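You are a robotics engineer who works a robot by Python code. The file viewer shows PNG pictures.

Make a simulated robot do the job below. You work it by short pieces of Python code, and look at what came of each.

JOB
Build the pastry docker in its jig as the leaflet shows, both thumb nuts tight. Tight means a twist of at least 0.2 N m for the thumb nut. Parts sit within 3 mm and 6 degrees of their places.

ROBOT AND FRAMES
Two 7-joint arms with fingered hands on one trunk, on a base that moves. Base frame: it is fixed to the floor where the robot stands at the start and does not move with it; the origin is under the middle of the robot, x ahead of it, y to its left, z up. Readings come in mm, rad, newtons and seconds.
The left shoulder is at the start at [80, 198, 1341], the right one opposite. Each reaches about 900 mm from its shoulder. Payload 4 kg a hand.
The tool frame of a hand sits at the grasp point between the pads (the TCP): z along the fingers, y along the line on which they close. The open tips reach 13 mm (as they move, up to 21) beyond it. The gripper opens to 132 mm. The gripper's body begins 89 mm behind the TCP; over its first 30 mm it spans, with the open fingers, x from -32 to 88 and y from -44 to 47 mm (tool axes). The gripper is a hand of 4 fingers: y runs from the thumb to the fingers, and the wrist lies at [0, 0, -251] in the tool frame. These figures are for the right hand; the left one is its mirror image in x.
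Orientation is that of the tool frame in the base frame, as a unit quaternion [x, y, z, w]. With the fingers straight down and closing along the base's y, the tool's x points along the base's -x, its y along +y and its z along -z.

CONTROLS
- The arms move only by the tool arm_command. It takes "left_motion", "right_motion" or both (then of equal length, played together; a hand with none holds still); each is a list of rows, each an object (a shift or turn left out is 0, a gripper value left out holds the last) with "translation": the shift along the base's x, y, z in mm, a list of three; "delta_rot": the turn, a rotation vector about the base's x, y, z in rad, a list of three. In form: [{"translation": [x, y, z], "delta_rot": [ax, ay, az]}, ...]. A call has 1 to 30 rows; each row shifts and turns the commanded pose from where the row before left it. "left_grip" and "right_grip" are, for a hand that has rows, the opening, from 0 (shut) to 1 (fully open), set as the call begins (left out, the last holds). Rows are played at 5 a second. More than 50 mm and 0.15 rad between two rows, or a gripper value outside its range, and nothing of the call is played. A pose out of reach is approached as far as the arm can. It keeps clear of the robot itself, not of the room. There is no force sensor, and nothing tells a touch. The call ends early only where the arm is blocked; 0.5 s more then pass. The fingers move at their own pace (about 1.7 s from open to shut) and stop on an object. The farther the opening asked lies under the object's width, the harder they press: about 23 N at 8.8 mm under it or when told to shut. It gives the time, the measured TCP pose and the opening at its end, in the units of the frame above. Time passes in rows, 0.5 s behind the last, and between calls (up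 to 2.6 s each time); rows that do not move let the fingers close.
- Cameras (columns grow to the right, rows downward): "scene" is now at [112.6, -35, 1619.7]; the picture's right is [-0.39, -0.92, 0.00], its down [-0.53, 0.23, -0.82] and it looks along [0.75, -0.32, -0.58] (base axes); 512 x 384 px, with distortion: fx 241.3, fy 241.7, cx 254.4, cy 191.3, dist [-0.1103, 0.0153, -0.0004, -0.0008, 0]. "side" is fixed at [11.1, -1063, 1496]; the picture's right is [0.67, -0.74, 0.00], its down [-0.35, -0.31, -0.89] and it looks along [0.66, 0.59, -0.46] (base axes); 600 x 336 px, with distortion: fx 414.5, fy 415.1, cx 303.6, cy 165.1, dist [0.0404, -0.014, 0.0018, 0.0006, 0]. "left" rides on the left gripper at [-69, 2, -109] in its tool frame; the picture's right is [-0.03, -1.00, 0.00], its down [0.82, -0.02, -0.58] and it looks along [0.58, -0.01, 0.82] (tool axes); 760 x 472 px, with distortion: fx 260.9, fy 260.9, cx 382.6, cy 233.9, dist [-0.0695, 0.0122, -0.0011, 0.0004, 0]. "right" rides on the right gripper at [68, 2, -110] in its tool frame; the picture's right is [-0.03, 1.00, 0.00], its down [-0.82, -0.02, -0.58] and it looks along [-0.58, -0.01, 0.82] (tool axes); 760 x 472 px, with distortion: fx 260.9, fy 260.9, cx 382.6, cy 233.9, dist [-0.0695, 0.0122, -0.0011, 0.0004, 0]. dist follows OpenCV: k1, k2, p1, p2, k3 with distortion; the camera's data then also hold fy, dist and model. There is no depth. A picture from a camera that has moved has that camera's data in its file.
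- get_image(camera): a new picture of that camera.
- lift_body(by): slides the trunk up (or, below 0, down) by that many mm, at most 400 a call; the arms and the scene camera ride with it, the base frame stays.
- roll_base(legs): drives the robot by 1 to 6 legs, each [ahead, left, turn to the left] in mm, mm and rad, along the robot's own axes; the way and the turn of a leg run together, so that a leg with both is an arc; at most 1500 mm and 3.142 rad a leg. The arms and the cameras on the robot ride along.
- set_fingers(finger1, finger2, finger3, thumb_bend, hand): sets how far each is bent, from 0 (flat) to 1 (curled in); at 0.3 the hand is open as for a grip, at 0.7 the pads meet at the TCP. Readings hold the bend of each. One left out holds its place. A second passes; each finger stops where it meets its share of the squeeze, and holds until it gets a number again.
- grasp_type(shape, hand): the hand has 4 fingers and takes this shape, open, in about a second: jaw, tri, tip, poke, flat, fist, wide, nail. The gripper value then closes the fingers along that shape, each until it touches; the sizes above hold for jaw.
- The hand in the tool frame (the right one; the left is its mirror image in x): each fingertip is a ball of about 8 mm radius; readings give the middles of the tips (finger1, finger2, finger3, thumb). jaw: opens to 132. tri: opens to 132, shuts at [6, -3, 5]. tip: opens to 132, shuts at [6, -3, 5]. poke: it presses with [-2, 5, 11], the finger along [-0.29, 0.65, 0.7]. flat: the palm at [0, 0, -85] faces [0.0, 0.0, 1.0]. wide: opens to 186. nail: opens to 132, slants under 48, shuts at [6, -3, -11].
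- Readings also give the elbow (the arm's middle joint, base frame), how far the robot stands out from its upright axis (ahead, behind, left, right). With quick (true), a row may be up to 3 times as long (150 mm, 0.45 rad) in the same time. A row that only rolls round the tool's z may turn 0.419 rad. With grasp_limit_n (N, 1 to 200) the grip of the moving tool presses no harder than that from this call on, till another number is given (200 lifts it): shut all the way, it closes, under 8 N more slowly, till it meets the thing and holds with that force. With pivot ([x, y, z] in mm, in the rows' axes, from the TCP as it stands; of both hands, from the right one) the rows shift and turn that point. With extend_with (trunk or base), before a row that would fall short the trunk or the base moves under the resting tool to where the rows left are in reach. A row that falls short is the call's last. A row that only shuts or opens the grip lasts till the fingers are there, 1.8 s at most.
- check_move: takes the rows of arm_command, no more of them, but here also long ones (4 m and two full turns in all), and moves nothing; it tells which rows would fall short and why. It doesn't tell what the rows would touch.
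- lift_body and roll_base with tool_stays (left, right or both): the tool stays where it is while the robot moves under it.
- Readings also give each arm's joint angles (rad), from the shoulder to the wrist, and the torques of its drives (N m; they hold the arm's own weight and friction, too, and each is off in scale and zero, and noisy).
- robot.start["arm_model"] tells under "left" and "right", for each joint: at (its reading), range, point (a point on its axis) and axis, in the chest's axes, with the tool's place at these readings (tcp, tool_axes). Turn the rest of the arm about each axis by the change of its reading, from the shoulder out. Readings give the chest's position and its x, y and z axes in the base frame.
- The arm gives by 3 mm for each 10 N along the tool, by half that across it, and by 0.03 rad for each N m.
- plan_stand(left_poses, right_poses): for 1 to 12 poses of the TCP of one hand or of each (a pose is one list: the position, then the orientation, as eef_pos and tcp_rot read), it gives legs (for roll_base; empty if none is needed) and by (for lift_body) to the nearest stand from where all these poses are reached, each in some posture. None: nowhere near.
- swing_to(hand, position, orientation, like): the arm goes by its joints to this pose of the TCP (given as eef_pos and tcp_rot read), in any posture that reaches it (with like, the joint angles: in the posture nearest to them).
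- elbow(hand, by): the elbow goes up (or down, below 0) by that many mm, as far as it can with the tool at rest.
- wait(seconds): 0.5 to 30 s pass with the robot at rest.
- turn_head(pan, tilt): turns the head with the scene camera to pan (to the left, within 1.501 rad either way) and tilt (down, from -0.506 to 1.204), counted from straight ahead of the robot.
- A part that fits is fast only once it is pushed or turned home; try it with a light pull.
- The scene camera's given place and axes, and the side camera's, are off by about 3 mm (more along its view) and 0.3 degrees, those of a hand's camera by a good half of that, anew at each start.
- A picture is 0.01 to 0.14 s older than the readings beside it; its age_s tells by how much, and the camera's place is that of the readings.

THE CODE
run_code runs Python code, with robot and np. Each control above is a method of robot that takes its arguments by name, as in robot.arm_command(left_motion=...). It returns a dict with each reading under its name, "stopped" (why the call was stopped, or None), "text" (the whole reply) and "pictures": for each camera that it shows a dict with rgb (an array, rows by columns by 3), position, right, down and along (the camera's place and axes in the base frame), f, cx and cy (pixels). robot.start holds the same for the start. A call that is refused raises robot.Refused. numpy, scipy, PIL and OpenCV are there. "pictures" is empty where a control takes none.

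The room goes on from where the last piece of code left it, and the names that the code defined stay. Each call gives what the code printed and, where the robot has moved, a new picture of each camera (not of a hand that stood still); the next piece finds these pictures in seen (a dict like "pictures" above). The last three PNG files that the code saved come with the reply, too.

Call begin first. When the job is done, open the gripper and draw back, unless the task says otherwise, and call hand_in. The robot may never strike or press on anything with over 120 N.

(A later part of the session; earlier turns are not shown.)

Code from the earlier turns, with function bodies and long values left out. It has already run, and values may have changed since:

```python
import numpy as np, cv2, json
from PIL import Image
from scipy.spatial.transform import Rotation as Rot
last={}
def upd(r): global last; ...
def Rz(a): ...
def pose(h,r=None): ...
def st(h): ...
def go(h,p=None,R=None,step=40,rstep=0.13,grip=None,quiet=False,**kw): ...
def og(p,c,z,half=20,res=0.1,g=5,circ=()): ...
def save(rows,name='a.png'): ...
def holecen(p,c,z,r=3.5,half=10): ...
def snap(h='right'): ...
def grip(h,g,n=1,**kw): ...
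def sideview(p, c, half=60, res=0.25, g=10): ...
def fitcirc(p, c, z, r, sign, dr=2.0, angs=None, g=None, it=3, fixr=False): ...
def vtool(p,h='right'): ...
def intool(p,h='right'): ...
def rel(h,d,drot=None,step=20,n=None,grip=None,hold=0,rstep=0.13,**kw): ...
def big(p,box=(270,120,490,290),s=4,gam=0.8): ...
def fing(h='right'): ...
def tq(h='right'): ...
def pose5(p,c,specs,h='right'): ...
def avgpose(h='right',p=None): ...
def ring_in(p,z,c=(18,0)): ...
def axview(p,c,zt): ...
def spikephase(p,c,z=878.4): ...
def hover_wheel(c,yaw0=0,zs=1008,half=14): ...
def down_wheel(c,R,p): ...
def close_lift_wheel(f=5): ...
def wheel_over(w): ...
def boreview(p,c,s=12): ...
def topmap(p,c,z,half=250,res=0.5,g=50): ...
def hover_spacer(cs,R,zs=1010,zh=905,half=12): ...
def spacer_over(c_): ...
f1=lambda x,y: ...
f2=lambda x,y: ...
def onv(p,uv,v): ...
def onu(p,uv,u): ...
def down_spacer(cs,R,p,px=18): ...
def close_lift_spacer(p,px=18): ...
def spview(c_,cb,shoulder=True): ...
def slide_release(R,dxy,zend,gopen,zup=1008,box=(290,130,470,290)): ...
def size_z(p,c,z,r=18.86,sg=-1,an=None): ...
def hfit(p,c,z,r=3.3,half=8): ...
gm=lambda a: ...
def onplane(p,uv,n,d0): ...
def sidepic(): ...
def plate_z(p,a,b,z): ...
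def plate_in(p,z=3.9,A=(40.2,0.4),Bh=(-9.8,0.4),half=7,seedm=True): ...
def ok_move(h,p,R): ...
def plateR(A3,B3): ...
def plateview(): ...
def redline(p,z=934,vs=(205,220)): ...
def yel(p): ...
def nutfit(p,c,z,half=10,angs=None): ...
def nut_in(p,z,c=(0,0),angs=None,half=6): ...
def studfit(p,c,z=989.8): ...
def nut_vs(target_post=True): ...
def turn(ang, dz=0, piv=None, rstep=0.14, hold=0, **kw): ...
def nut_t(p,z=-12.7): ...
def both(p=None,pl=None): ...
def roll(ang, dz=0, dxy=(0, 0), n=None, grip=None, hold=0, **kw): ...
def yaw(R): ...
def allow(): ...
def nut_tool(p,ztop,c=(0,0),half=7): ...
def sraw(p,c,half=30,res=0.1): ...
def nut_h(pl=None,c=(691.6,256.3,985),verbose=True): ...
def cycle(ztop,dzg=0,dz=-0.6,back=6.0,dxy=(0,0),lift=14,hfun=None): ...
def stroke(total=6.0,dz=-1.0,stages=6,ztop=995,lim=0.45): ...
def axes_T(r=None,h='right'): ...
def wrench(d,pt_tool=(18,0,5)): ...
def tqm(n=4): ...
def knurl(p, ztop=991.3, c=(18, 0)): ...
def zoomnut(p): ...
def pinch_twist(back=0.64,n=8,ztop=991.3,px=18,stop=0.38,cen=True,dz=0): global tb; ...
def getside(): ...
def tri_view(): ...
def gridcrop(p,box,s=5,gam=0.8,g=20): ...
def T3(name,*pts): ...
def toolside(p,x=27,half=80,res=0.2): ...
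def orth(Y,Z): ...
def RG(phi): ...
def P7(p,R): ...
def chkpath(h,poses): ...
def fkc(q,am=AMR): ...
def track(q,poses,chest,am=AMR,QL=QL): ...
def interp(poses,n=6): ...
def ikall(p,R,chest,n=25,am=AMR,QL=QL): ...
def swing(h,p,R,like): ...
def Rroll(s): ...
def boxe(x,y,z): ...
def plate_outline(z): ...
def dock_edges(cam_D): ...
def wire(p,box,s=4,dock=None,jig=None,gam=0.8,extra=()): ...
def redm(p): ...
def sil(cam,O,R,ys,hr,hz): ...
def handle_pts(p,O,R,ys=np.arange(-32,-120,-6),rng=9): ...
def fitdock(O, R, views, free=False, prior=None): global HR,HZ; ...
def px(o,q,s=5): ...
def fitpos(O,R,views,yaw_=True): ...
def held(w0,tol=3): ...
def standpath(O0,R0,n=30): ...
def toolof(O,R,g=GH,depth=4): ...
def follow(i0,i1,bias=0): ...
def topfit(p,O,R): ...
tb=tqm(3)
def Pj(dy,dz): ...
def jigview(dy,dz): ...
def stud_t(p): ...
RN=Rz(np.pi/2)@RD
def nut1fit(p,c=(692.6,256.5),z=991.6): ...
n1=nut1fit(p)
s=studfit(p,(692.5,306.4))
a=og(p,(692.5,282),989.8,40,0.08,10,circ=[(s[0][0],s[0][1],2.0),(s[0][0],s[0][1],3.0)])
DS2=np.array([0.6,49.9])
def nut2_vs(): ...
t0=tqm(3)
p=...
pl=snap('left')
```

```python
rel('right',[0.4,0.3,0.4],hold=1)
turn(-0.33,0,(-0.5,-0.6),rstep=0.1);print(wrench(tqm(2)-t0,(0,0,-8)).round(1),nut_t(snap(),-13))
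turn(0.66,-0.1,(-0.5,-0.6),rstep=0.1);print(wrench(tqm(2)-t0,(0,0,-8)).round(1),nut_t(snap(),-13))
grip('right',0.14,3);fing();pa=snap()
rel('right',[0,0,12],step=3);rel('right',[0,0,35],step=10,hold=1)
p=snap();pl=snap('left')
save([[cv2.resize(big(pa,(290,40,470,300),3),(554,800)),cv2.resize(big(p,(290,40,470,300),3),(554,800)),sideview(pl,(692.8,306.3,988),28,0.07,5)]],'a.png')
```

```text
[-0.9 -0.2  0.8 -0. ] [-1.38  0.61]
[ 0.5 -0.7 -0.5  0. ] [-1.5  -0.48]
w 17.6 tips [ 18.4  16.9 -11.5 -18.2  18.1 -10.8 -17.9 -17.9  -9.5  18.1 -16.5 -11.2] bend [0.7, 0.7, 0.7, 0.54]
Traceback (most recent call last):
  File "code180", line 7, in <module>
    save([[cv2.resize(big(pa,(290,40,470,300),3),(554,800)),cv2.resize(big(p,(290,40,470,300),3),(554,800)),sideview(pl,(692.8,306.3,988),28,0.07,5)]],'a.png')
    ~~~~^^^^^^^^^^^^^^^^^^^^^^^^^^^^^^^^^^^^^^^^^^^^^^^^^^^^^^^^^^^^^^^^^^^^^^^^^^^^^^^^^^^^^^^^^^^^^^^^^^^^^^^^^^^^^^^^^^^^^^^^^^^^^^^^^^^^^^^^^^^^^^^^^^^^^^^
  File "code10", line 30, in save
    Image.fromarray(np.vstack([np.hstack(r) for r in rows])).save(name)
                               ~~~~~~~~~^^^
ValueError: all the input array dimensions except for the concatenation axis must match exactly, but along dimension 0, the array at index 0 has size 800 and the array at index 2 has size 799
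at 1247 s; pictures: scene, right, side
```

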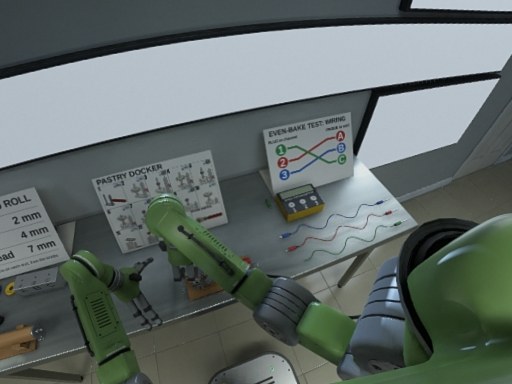

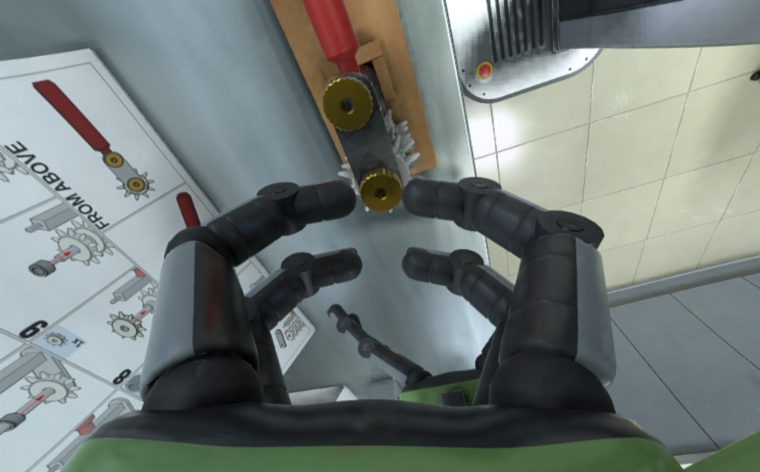

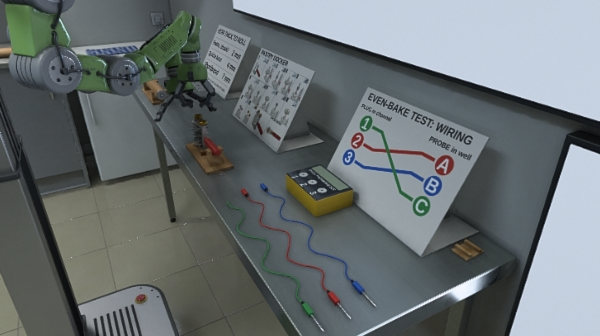

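```python
Image.fromarray(sideview(pl,(692.8,306.3,988),28,0.07,5)).save('a.png')
def nut2_h(pl=None):
    pl=pl or snap('left');a,U,Z=sraw(pl,(692.8,306.3,985))
    y=a[...,0]+a[...,1]-2*a[...,2];y=y/(a.sum(-1)+30)
    m=(Z>987)&(Z<996);pu=y[m].mean(0);ok=abs(U-693)<18;th=(pu[ok].max()+np.median(pu[(abs(U-693)>15)&ok]))/2;uu=U[ok&(pu>th)];uc=(uu.max()+uu.min())/2
    cols=(abs(abs(U-uc)-10.5)<1.0);pz=y[:,cols].mean(1);mm=(Z>981)&(Z<1005);th=(pz[mm].max()+pz[(Z>1003)&(Z<1006)].mean())/2;zz=Z[mm&(pz>th)]
    g=a.mean(-1)[:,abs(U-uc)<7].mean(1);mm=(Z>972)&(Z<979);d=np.gradient(cv2.GaussianBlur(g[:,None],(1,0),0,sigmaY=4)[:,0]);ze=Z[mm][np.argmax(d[mm])]
    print('nut2 u',uc.round(1),'rim z',zz.min().round(1),zz.max().round(1),'ref',ze.round(1),'bottom-ref',(zz.min()-ze).round(2));return zz.min()-ze
nut2_h(pl)
upd(robot.grasp_type(shape='jaw',hand='right'));grip('right',0.15,2,grasp_limit_n=200)
p=snap();c1,tp,tR,s=nut_tool(p,996.0);print(c1,tp,s)
rel('right',tR@np.r_[c1-np.array([0.3,0.3]),0]+[0,0,1012-tp[2]],step=8,hold=1)
D=[]
for ang in (0,1.2,1.2,1.2,-1.7,-1.7,-1.7):
    if ang: roll(ang,hold=1)
    p=snap();c1,tp,tR,s=nut_tool(p,996.0);D.append((c1,tp,tR))
    print('q7',last['right_joint angles'][6],'nut in tool',c1,'tp',tp.round(1),s,allow())
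A=np.vstack([np.hstack([np.eye(2),tR[:2,:2].T]) for c1,tp,tR in D]);y=np.concatenate([c1 for c1,_,_ in D])
x=np.linalg.lstsq(A,y,rcond=None)[0];print(x,(A@x-y).round(1));st('right')
```

```text
nut2 u 692.3 rim z 991.2 999.8 ref 975.4 bottom-ref 15.7
[-0.83 -0.43] [ 692.9   304.39 1029.17] 0.67
q7 -1.278 nut in tool [ 0.86 -0.24] tp [ 693.7  307.5 1011.8] 0.86 [4.538, -2.094]
q7 -0.159 nut in tool [ 0.2  -0.21] tp [ 694.2  305.9 1011.3] 0.96 [3.316, -3.142]
q7 0.972 nut in tool [-1.28  0.29] tp [ 693.3  306.4 1011.3] 0.9 [2.094, -4.363]
q7 2.143 nut in tool [-0.34  1.3 ] tp [ 693.1  307.  1011.4] 0.91 [0.873, -5.585]
q7 0.555 nut in tool [-1.32 -0.98] tp [ 693.1  307.5 1011.8] 0.83 [2.618, -3.84]
q7 -0.988 nut in tool [ 0.6 -0.5] tp [ 693.   306.4 1011.7] 0.87 [4.189, -2.269]
q7 -2.59 nut in tool [0.6  1.47] tp [ 693.3  307.2 1011.1] 0.88 [5.934, -0.524]
[-0.05  0.38  0.24 -1.11] [ 0.1  0.  -0.4 -0.5  0.1 -0.1 -0.3  0.   0.4  0.6  0.2  0.1  0.  -0.2]
right T [ 693.99  307.26 1010.4 ] z [-0. -0. -1.] y [-0.39 -0.92  0.  ] w 19.9 q [-0.609, -0.033, 0.894, 1.138, 1.121, -2.665, -2.59] chest 1421.1
at 1269 s; pictures: scene, right, side, a.png
```

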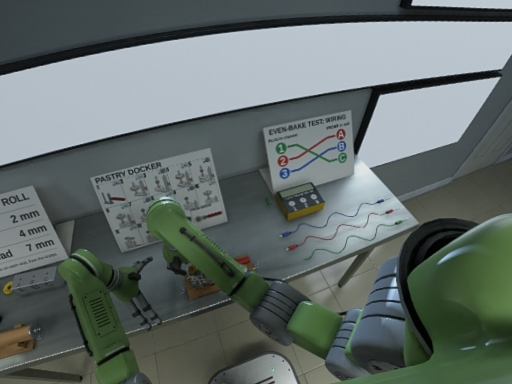

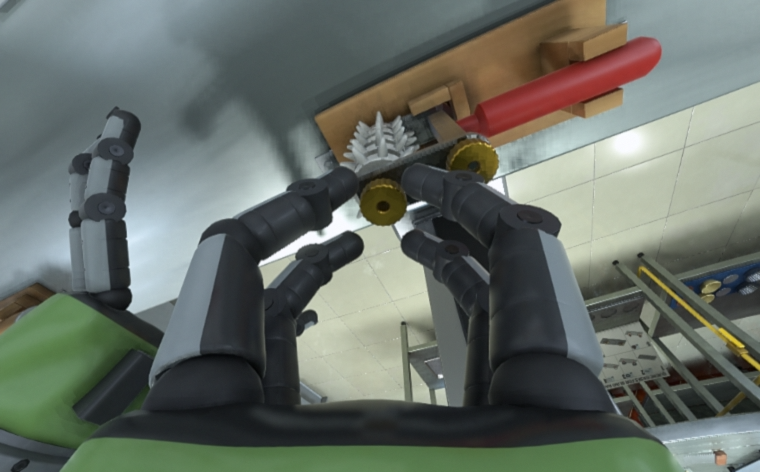

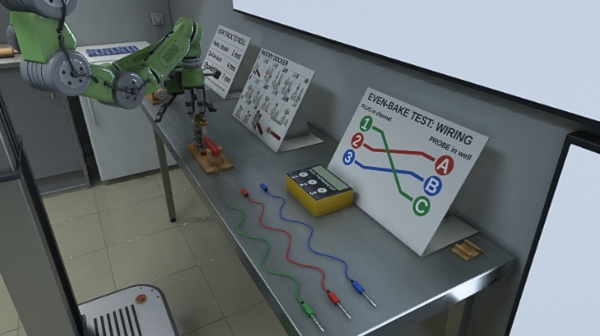

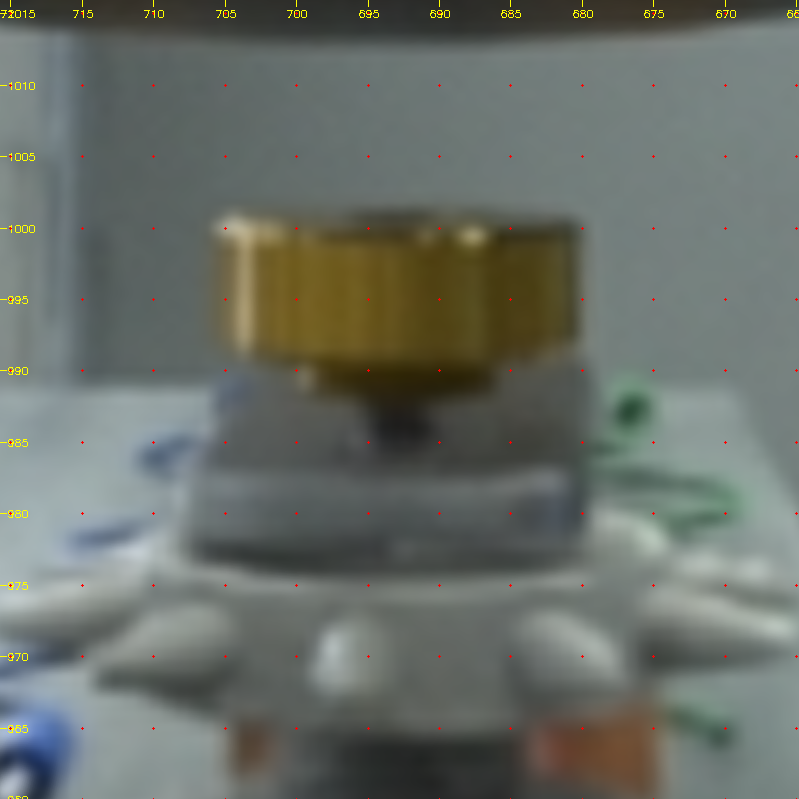

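```python
def both(p=None,pl=None):
    p=p or snap();pl=pl or snap('left')
    return np.hstack([cv2.resize(big(p,(270,110,450,275),3),(480,440)),cv2.resize(sideview(pl,(692.8,306.3,988),28,0.1,10),(440,440))])
def stroke(total=5.7,dz=-1.0,n=12,ztop=995,lim=0.17):
    t0=tq();L=[];done=0
    for k in range(n):
        roll(total/n,dz/n);done+=total/n;L.append(tq()[6])
        if len(L)>1 and (L[-1]+L[-2])/2>lim: break
    p=snap();c1,tp,tR,s=nut_tool(p,ztop)
    print('t7',np.array(L),'q7',last['right_joint angles'][6],'nut',c1,s,'tp',tp.round(1),'done',round(done,2))
    return p,done
tp,_=avgpose();rel('right',[0.2,-1.1,1004-tp[2]],step=5,hold=1);tp,_=avgpose();rel('right',[0,0,997.3-tp[2]],step=4,hold=1)
p=snap();print(nut_tool(p,996.0)[:2])
grip('right',0,1);upd(robot.wait(seconds=1.5));fing()
p,done=stroke(5.7,-1.0,12,995.3);i0=both(p)
grip('right',0.15,1);rel('right',[0,0,14],step=7,hold=1)
pl=snap('left');nut2_h(pl);save([[i0,both(None,pl)]],'a.png')
```

```text
(array([-0.49,  0.16]), array([693.62, 305.79, 998.53]))
w 0.0 tips [ 17.9   5.1   5.1 -18.1   4.8   4.8 -17.7  -3.5   4.3  18.9  -4.6   5.6] bend [0.71, 0.71, 0.72, 0.7]
t7 [0.07 0.07 0.01 0.1  0.02 0.1  0.06 0.11 0.07 0.12 0.1  0.09] q7 2.679 nut [0.11 0.38] 0.47 tp [693.4 305.2 998.5] done 5.7
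nut2 u 693.8 rim z 989.0 997.6 ref 974.4 bottom-ref 14.7
at 1289 s; pictures: scene, right, side, a.png
```

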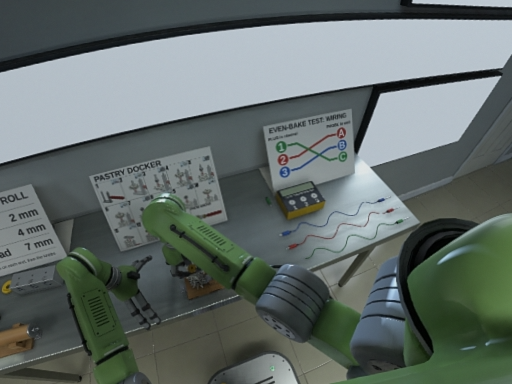

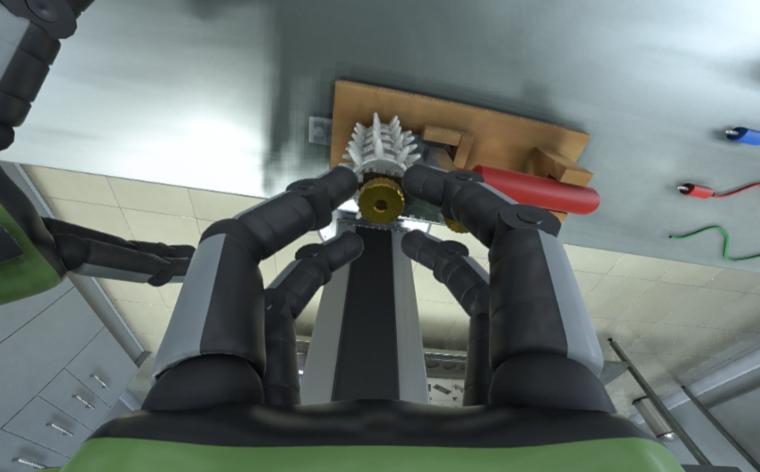

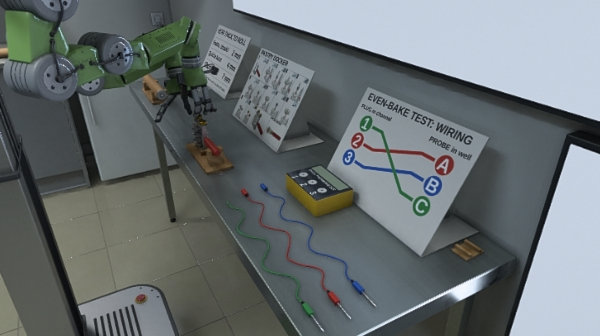

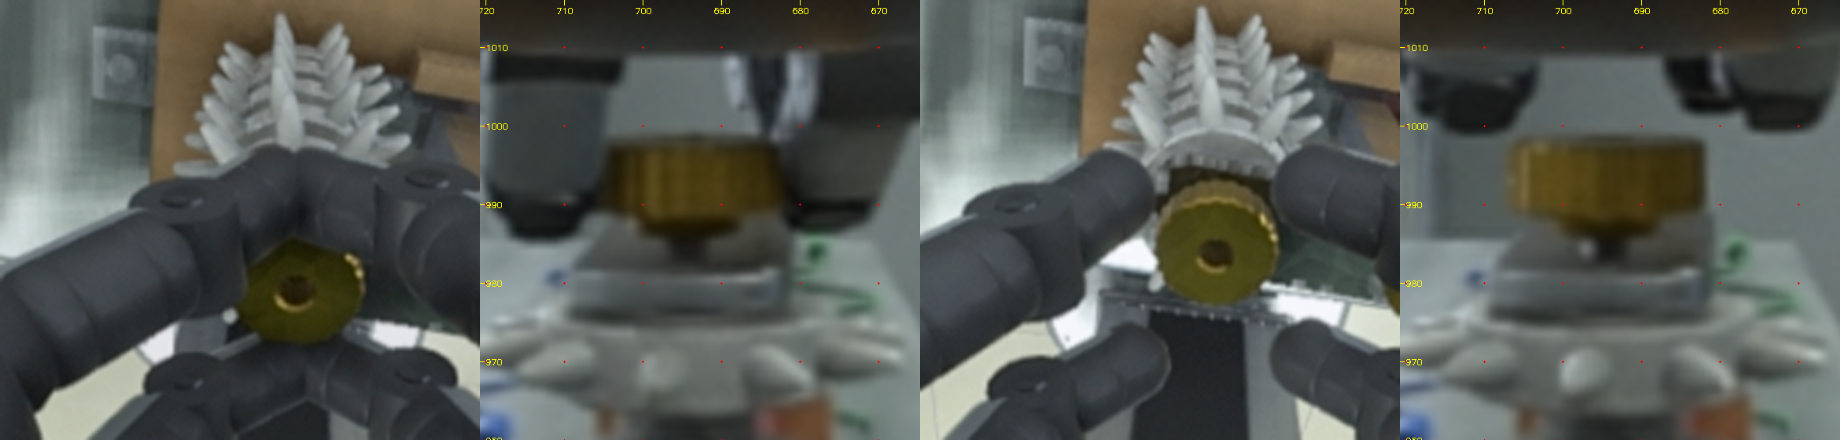

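```python
def cycle2(ztop,zg,dz,back=5.7,n=12,lim=0.17,dxy=(0,0)):
    roll(-back,0,dxy,hold=1)
    tp,_=avgpose();rel('right',[0,0,zg+4-tp[2]],step=5,hold=1);tp,_=avgpose();rel('right',[0,0,zg-tp[2]],step=4,hold=1)
    p=snap();c1,tp,tR,s=nut_tool(p,ztop);print('at nut',c1,s,tp.round(1),'q7',last['right_joint angles'][6],'chest',last['chest position'][2])
    grip('right',0,1);upd(robot.wait(seconds=1.0))
    p,done=stroke(5.7,dz,n,ztop,lim);i0=both(p)
    grip('right',0.15,1);rel('right',[0,0,14],step=7,hold=1)
    pl=snap('left');nut2_h(pl);return np.hstack([i0,both(None,pl)]),done
a,done=cycle2(995,996.8,-0.6,dxy=(-0.2,0.3))
b,done=cycle2(994,996.3,-0.4,done)
save([[a],[b]],'a.png')
```

```text
at nut [0.57 0.78] 0.79 [692.6 306.8 997.6] q7 -2.628 chest 1408.9
t7 [0.1  0.1  0.11 0.11 0.05 0.1  0.12 0.1  0.15 0.06 0.07 0.1 ] q7 2.672 nut [0.39 0.13] 0.46 tp [694.2 305.5 996.8] done 5.7
nut2 u 694.4 rim z 988.4 996.6 ref 974.2 bottom-ref 14.1
at nut [ 0.28 -0.04] 0.83 [693.7 305.8 995.7] q7 -2.648 chest 1412.7
t7 [0.09 0.11 0.09 0.06 0.08 0.11 0.11 0.12 0.06 0.1  0.04 0.03] q7 2.653 nut [0.7  0.58] 0.46 tp [693.5 305.4 995.6] done 5.7
nut2 u 694.4 rim z 987.4 996.0 ref 974.4 bottom-ref 13.1
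at 1346 s; pictures: scene, right, side, a.png
```

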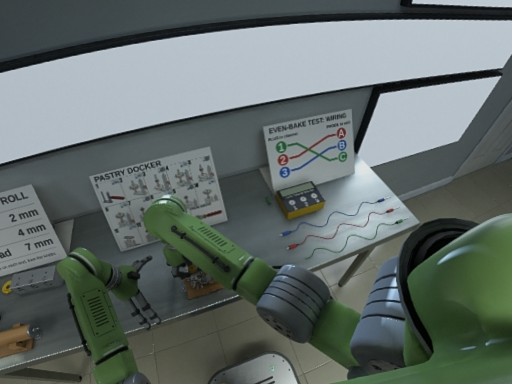

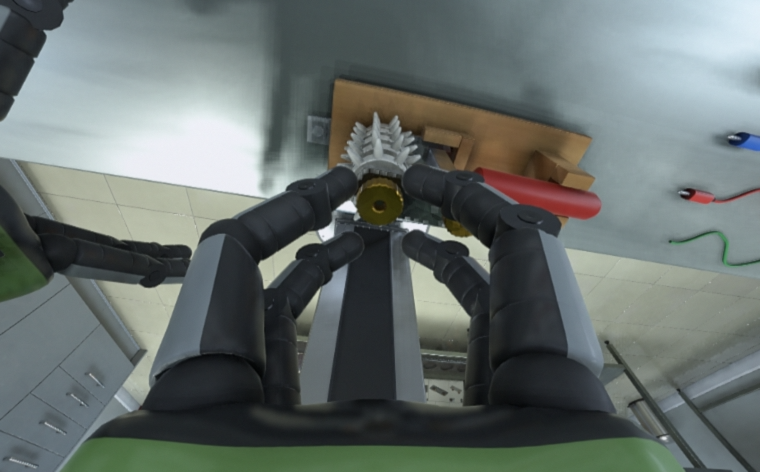

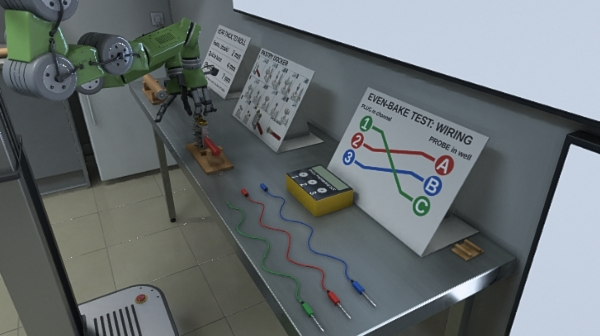

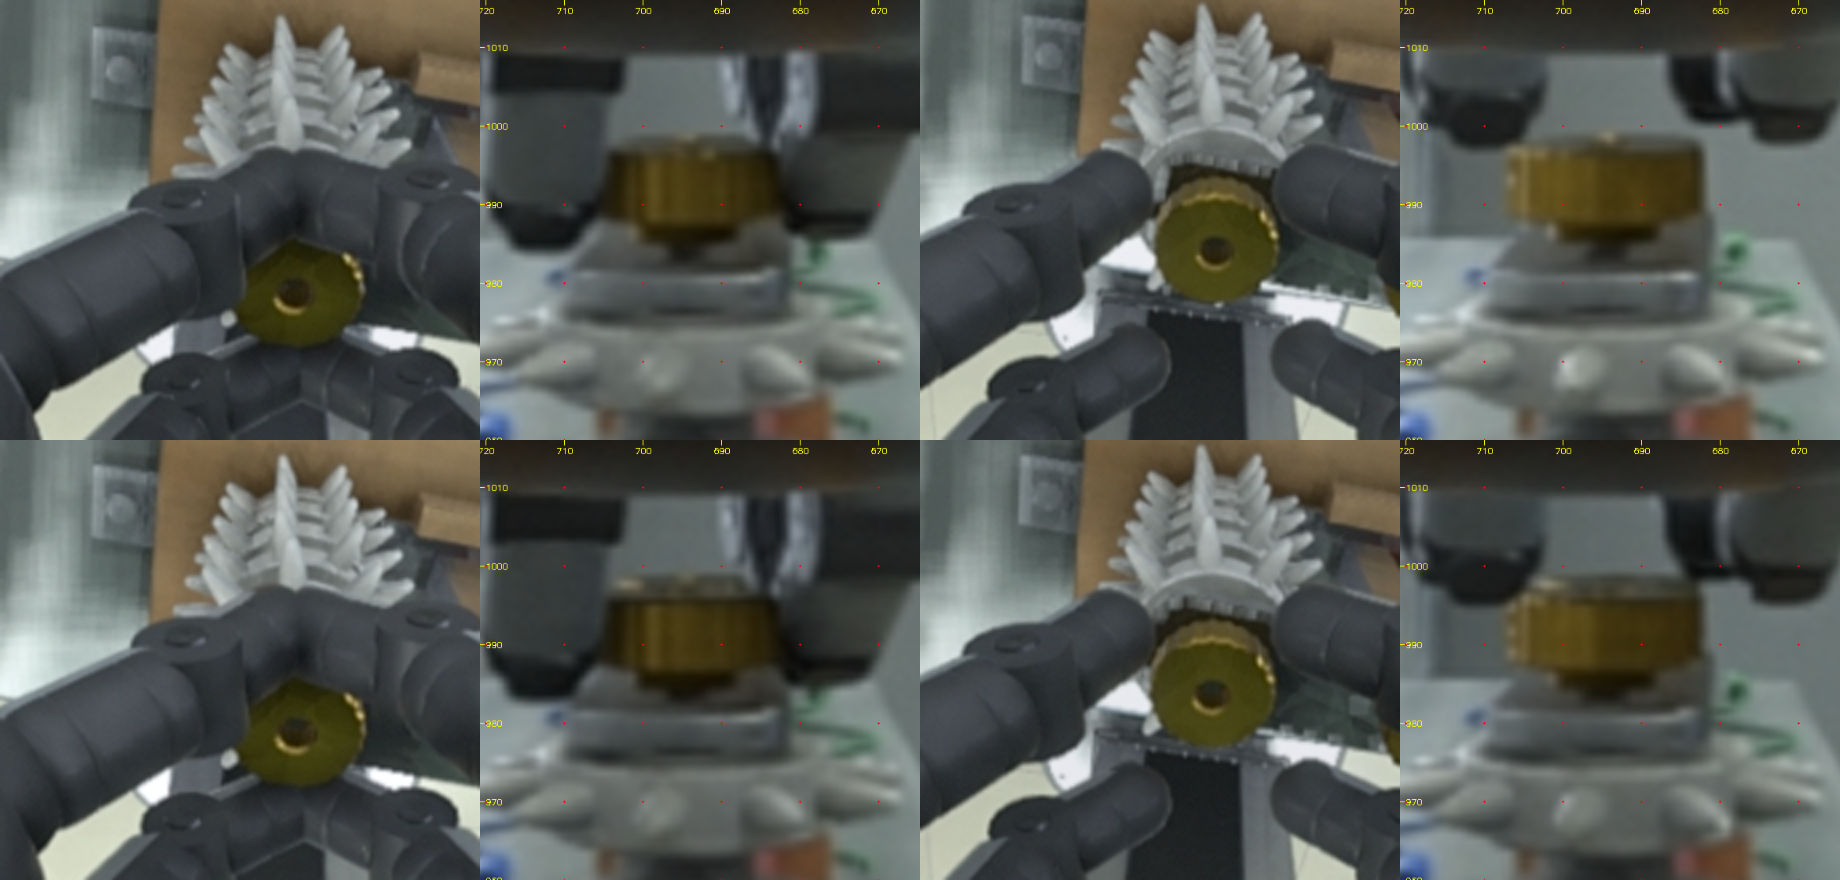

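```python
a,done=cycle2(993,995.9,-0.2,done,n=18,lim=0.16)
Image.fromarray(a).save('a.png')
```

```text
at nut [ 0.21 -0.47] 0.78 [692.  305.2 995.7] q7 -2.628 chest 1411.1
t7 [0.11 0.06 0.11 0.03 0.09 0.04 0.06 0.1  0.04 0.09 0.09 0.14 0.09 0.06 0.04 0.07 0.11 0.03] q7 2.655 nut [0.53 0.07] 0.45 tp [693.5 305.5 994.9] done 5.7
nut2 u 694.6 rim z 986.6 995.0 ref 974.2 bottom-ref 12.3
at 1379 s; pictures: scene, side, a.png
```

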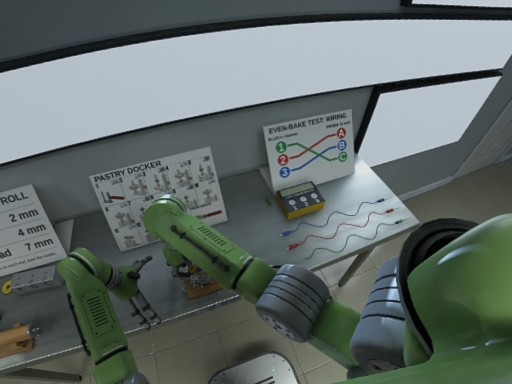

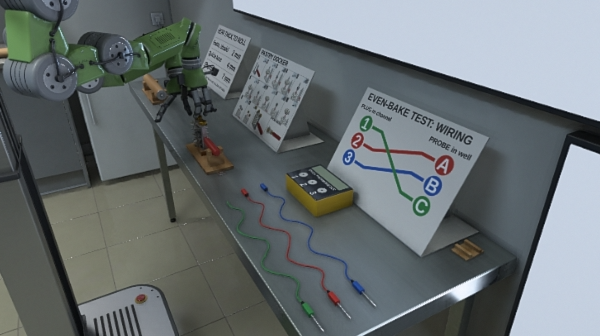

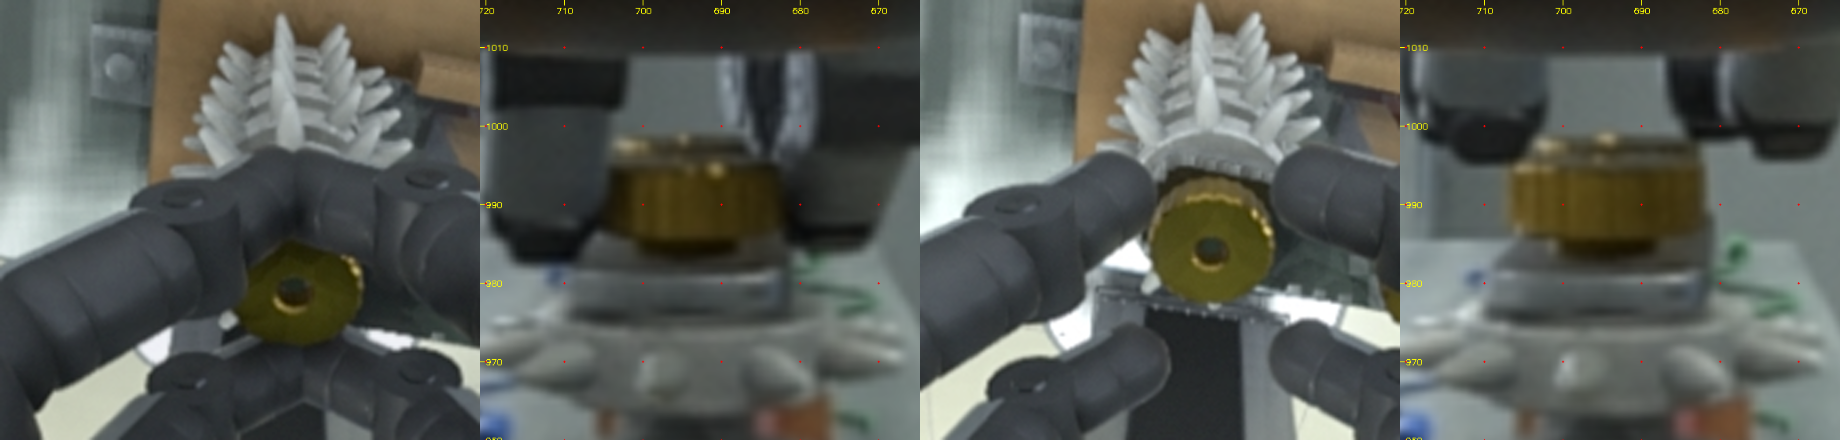

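```python
a,done=cycle2(992.2,995.8,0.0,done,n=24,lim=0.145)
Image.fromarray(a).save('a.png')
```

```text
at nut [-0.94 -0.11] 0.79 [694.7 306.2 996.2] q7 -2.639 chest 1410.9
t7 [0.02 0.11 0.06 0.17 0.06 0.1  0.03 0.12 0.09 0.13 0.06 0.05 0.05 0.09 0.1  0.07 0.12 0.1  0.03 0.1  0.12 0.08 0.08 0.09] q7 2.646 nut [ 0.09 -0.42] 0.35 tp [693.4 305.9 996.6] done 5.7
nut2 u 693.6 rim z 985.2 994.2 ref 974.2 bottom-ref 11.0
at 1414 s; pictures: scene, side, a.png
```

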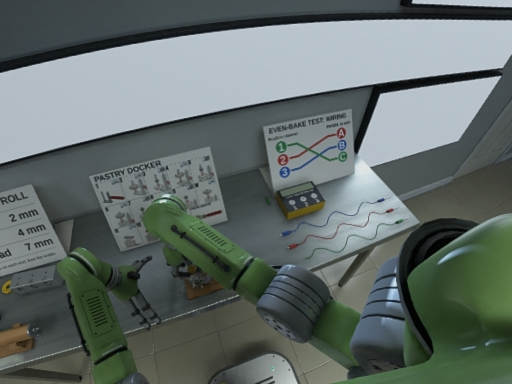

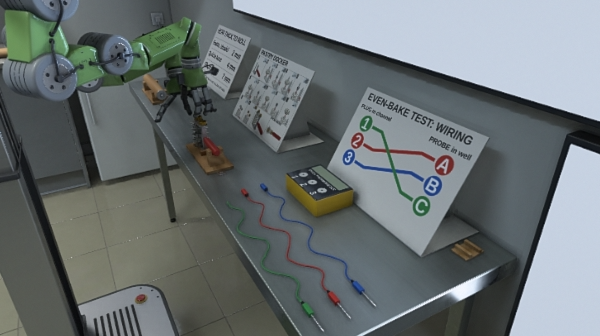

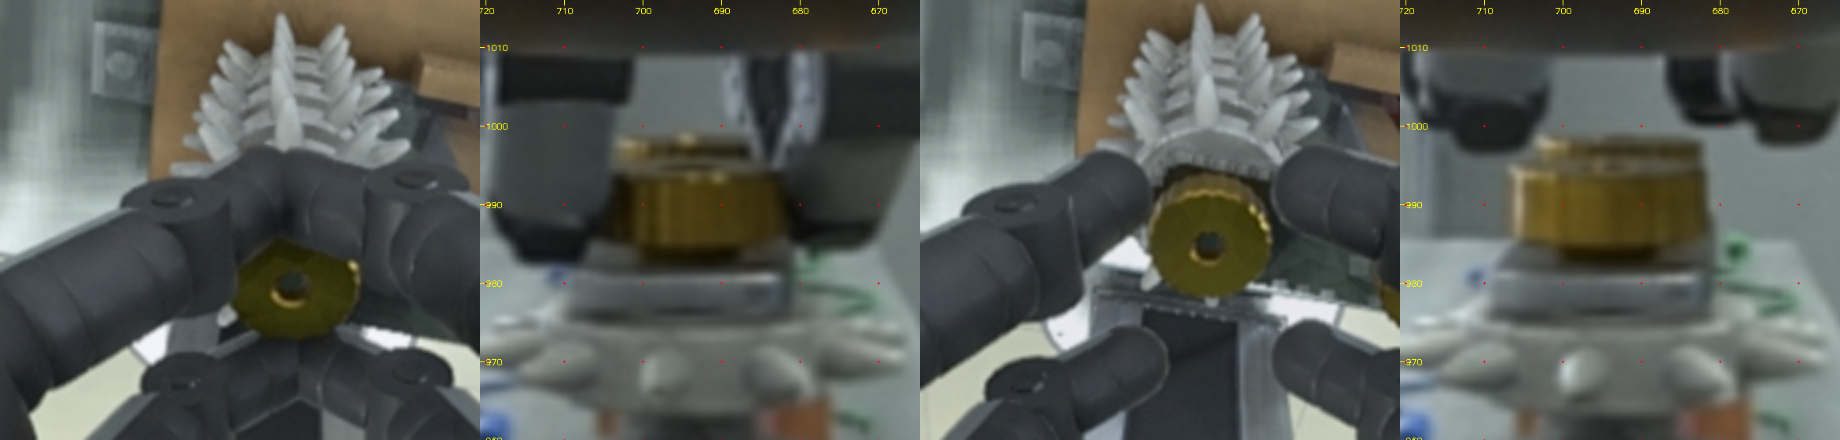

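```python
rel('right',[0,0,6]);roll(-4.4,hold=0);grip('right',0.28,1)
R2=Rz(0.35)@RN
tp,tR=pose('right');go('right',np.r_[np.array([693.4,305.7])-(R2@np.array([18.4,0.3,0]))[:2],1008],R2,step=10)
def nut2_tool(p,ztop=991.6,px=18):
    tp,tR=avgpose('right',p);z=tp[2]-ztop;q=intool(p);g=yel(p)
    P,s=holecen(q,(px,0),z,3.4,6);an=np.r_[np.arange(-50,51,3),np.arange(130,231,3)]
    c2,r2,e2=fitcirc(q,P,z,12.3,-1,2.0,np.arange(120,241,3),g=g)
    c1,r1,e1=fitcirc(q,P,z,3.4,1,1.0)
    return np.array(c1),np.array(c2),round(r2,2),tp,tR,round(float(s),2)
rel('right',[0,0,0],hold=1);p=snap();o=nut2_tool(p);print(o[:4],o[5])
rel('right',o[4]@np.r_[o[0]-np.array([18.4,0.3]),0]*0.8+[0,0,998.5-o[3][2]],step=5,hold=1)
p=snap();o=nut2_tool(p);print(o[:4],o[5])
Image.fromarray(np.hstack([cv2.resize(big(p,(310,110,450,250),5,0.7),(700,700)),cv2.resize(sideview(snap('left'),(692.8,306.3,988),35,0.1,10),(700,700))])).save('a.png')
```

```text
right T [ 686.56  324.1  1007.9 ] z [-0. -0. -1.] y [-0.94 -0.34  0.  ] w 35.8 q [-0.648, -0.047, 0.976, 1.051, 1.079, -2.615, -1.775] chest 1409.7
(array([18.53,  0.26]), array([18.4 ,  0.32]), np.float64(12.41), array([ 686.36,  323.99, 1007.2 ])) 0.59
(array([17.35, -0.15]), array([17.07, -0.07]), np.float64(12.34), array([687.55, 322.58, 998.54])) 0.56
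at 1424 s; pictures: scene, right, side, a.png
```

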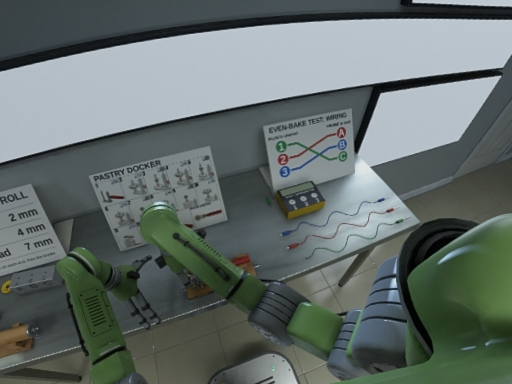

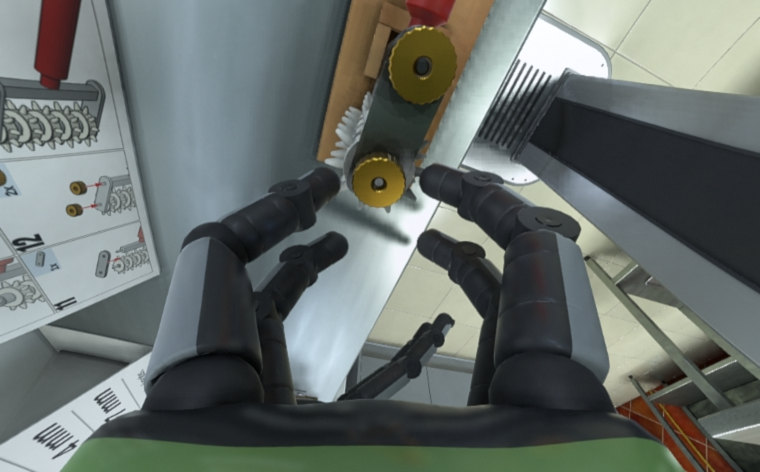

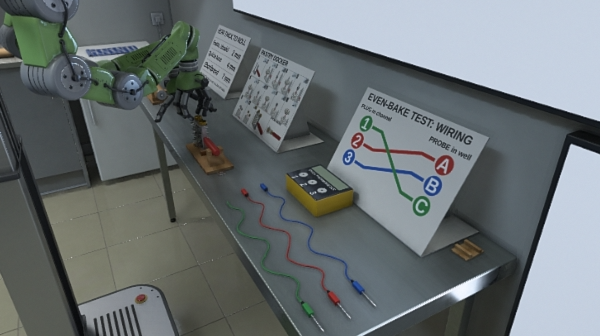

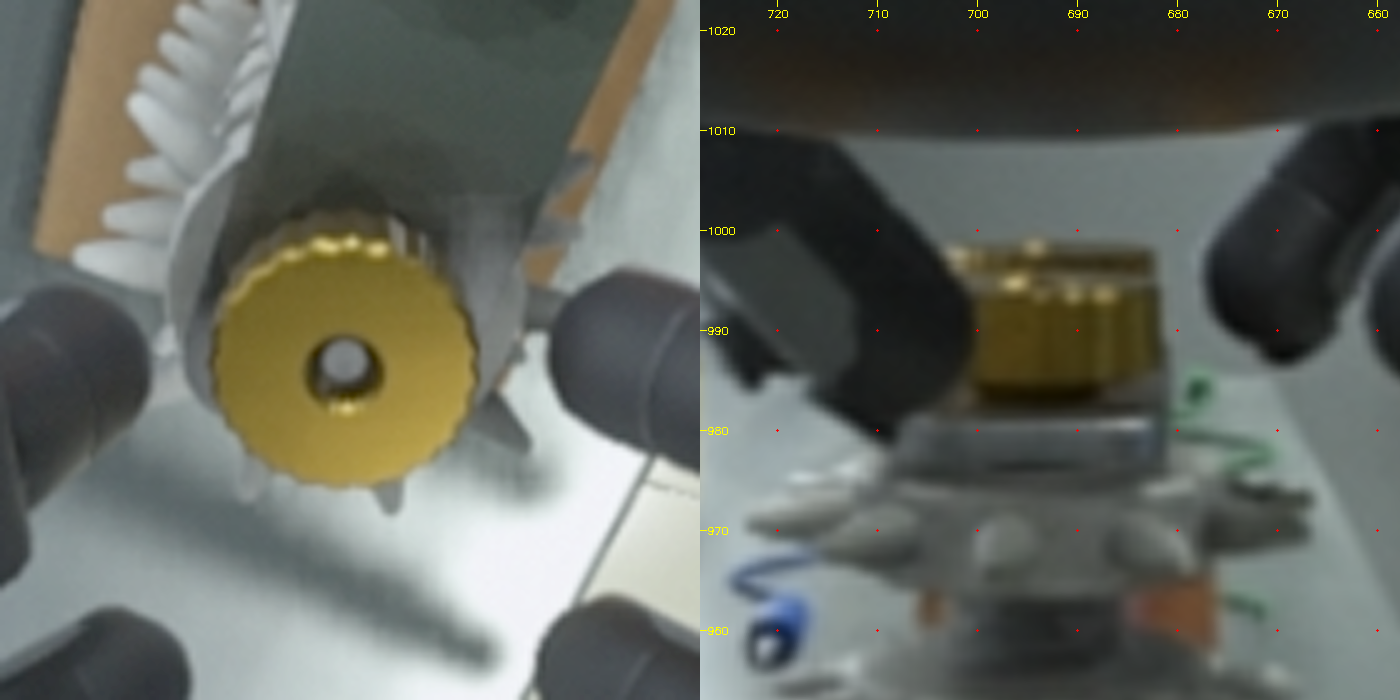

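```python
def centre(zg,ztop=991.6,tx=18.3,ty=0.35,tol=0.5):
    for it in range(4):
        p=snap();c1,c2,r2,tp,tR,s=nut2_tool(p,ztop);c=(c1+c2)/2;e=c-np.array([tx,ty]);ez=zg-tp[2]
        print('  centre',c.round(1),'z',tp[2].round(1))
        if np.abs(e).max()<tol and abs(ez)<0.8: break
        if it<3: rel('right',tR@np.r_[e*0.8,0]+[0,0,ez*0.9],step=3,hold=1)
def twist(n=10,step=0.07,stop=0.27,ztop=991.6,g=0.118):
    global tb
    tb=tqm(5);print('base',tb)
    grip('right',g,2,grasp_limit_n=200)
    for k in range(3):
        upd(robot.wait(seconds=1.2));F=np.array(last['right_fingertips']);print('gap',(F[0,1]-F[3,1]).round(1),end='; ')
    p=snap();q=intool(p);zt=avgpose('right',p)[0][2]-ztop
    def cen(p):
        q=intool(p);P,s=holecen(q,(18,0),zt,3.4,6);return np.array(fitcirc(q,P,zt,12.3,-1,2.0,np.arange(135,226,3),g=yel(p))[0]),np.array(P)
    c0=cen(p)[1];print('closed',c0,wrench(tqm(2)-tb).round(2));ims=[zoomnut(p)];done=0;M=[]
    for k in range(n):
        turn(step,0,(18,0),hold=0);done+=step
        p=snap();dc=cen(p)[1]-c0;ims.append(zoomnut(p))
        if np.linalg.norm(dc)>1.6: print('nut wanders',dc);grip('right',0.28,2);break
        d=tqm(4)-tb;w=wrench(d);M.append(w[3]);print(k,'dt7',d[6].round(3),'F,M',w.round(2),'dc',dc.round(1))
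        if np.mean(M[-2:])>stop or w[3]>stop+0.03 or np.abs(w[:3]).max()>3.5: break
    while len(ims)%4: ims.append(np.zeros_like(ims[0]))
    save([ims[i:i+4] for i in range(0,len(ims),4)],'a.png');return done
centre(994.5);done=twist()
```

```text
centre [17.2 -0.1] z 998.5
  centre [18.4  0.6] z 995.2
base [ 0.27 10.81 12.89  5.18 -0.12 -0.09  0.06]
gap 37.2; gap 37.2; gap 37.2; closed [18.5   0.1   2.75] [ 0.31 -0.36  0.47  0.  ]
0 dt7 0.015 F,M [1.07 0.35 0.36 0.04] dc [ 0.  -0.2  0. ]
1 dt7 0.002 F,M [ 0.72 -0.22  0.56  0.01] dc [0. 0. 0.]
2 dt7 0.022 F,M [-0.05  0.01  0.89  0.02] dc [ 0.  -0.6  0. ]
3 dt7 0.062 F,M [ 0.01  0.55 -0.34  0.06] dc [ 0.  -0.6  0. ]
4 dt7 0.042 F,M [ 0.33 -0.13 -0.32  0.05] dc [ 0.  -0.6  0. ]
5 dt7 0.02 F,M [ 0.57 -0.36  0.52  0.03] dc [ 0.  -0.6  0. ]
6 dt7 0.055 F,M [0.2  0.08 1.57 0.06] dc [ 0.  -0.6  0. ]
7 dt7 0.025 F,M [-0.02  0.41  1.19  0.02] dc [ 0.  -0.6  0. ]
8 dt7 0.065 F,M [0.04 0.67 1.07 0.06] dc [ 0.  -0.6  0. ]
9 dt7 0.032 F,M [-0.19  0.38  0.61  0.03] dc [ 0.  -0.6  0. ]
at 1454 s; pictures: scene, right, side, a.png
```

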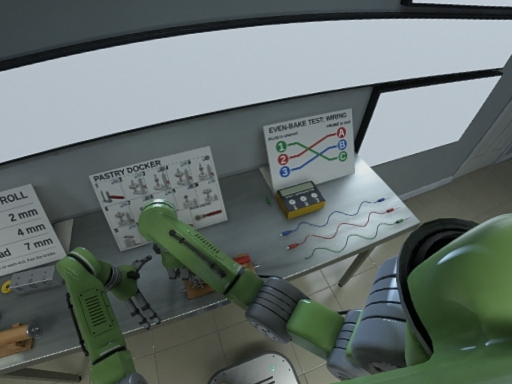

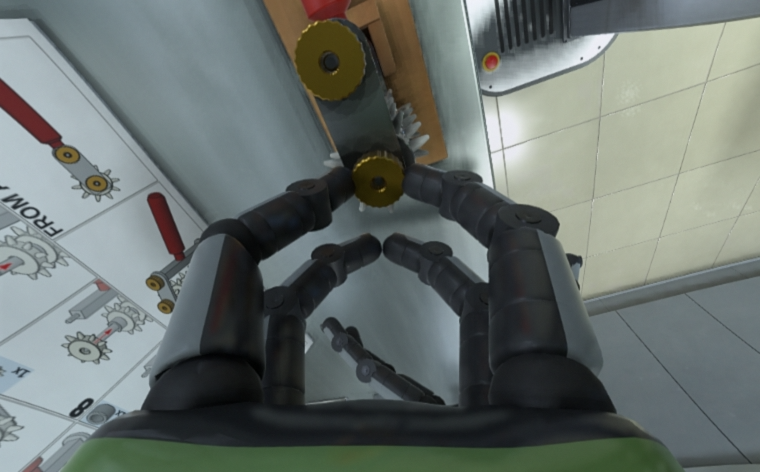

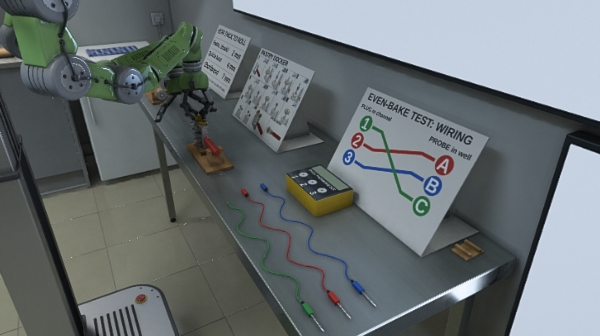

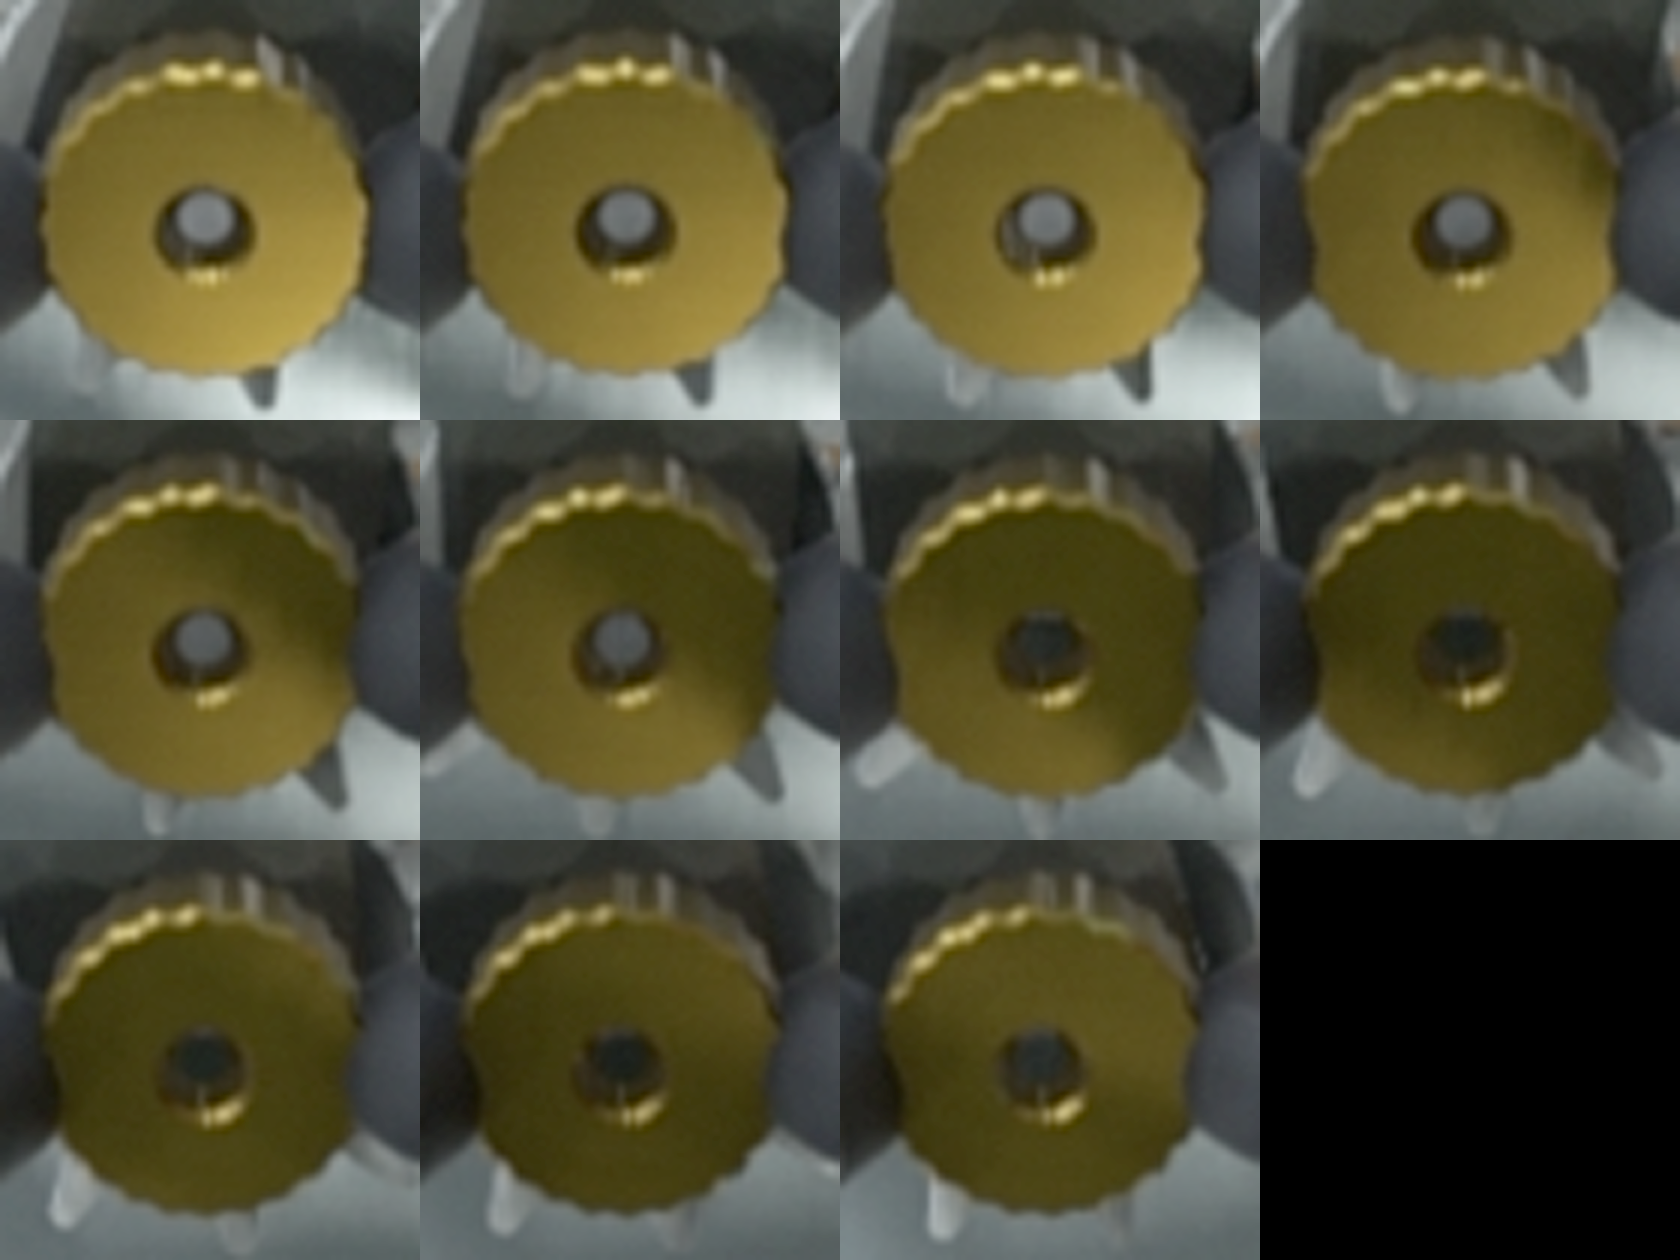

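```python
def swingback(a):
    grip('right',0.28,2);turn(-a-0.05,0,(18,0));turn(0.05,0,(18,0),hold=1)
swingback(done);centre(994.5);tb=tqm(4)
upd(robot.set_fingers(finger1=0.675,thumb_bend=0.675,hand='right'))
for k in range(4): upd(robot.wait(seconds=1.2));fing()
print(wrench(tqm(2)-tb).round(2));Image.fromarray(big(snap(),(270,110,490,290),4,0.7)).save('a.png')
```

```text
centre [18.8  0.8] z 995.3
  centre [18.7  0.1] z 993.4
  centre [18.1  0.7] z 995.8
  centre [19.3 -0.1] z 993.4
w 19.9 tips [ 18.   23.1   8.5 -18.4  24.9   5.1 -18.4 -25.2   5.7  18.8 -12.7   4.2] bend [0.6, 0.59, 0.59, 0.66]
w 19.9 tips [ 18.   23.1   8.5 -18.4  24.9   5.1 -18.4 -25.2   5.7  18.8 -12.7   4.2] bend [0.6, 0.59, 0.59, 0.66]
w 19.9 tips [ 18.   23.1   8.5 -18.4  24.9   5.1 -18.4 -25.2   5.7  18.8 -12.7   4.2] bend [0.6, 0.59, 0.59, 0.66]
w 19.9 tips [ 18.   23.1   8.5 -18.4  24.9   5.1 -18.4 -25.2   5.7  18.8 -12.7   4.2] bend [0.6, 0.59, 0.59, 0.66]
[ 0.03 -2.3  -0.92  0.05]
at 1467 s; pictures: scene, right, side, a.png
```

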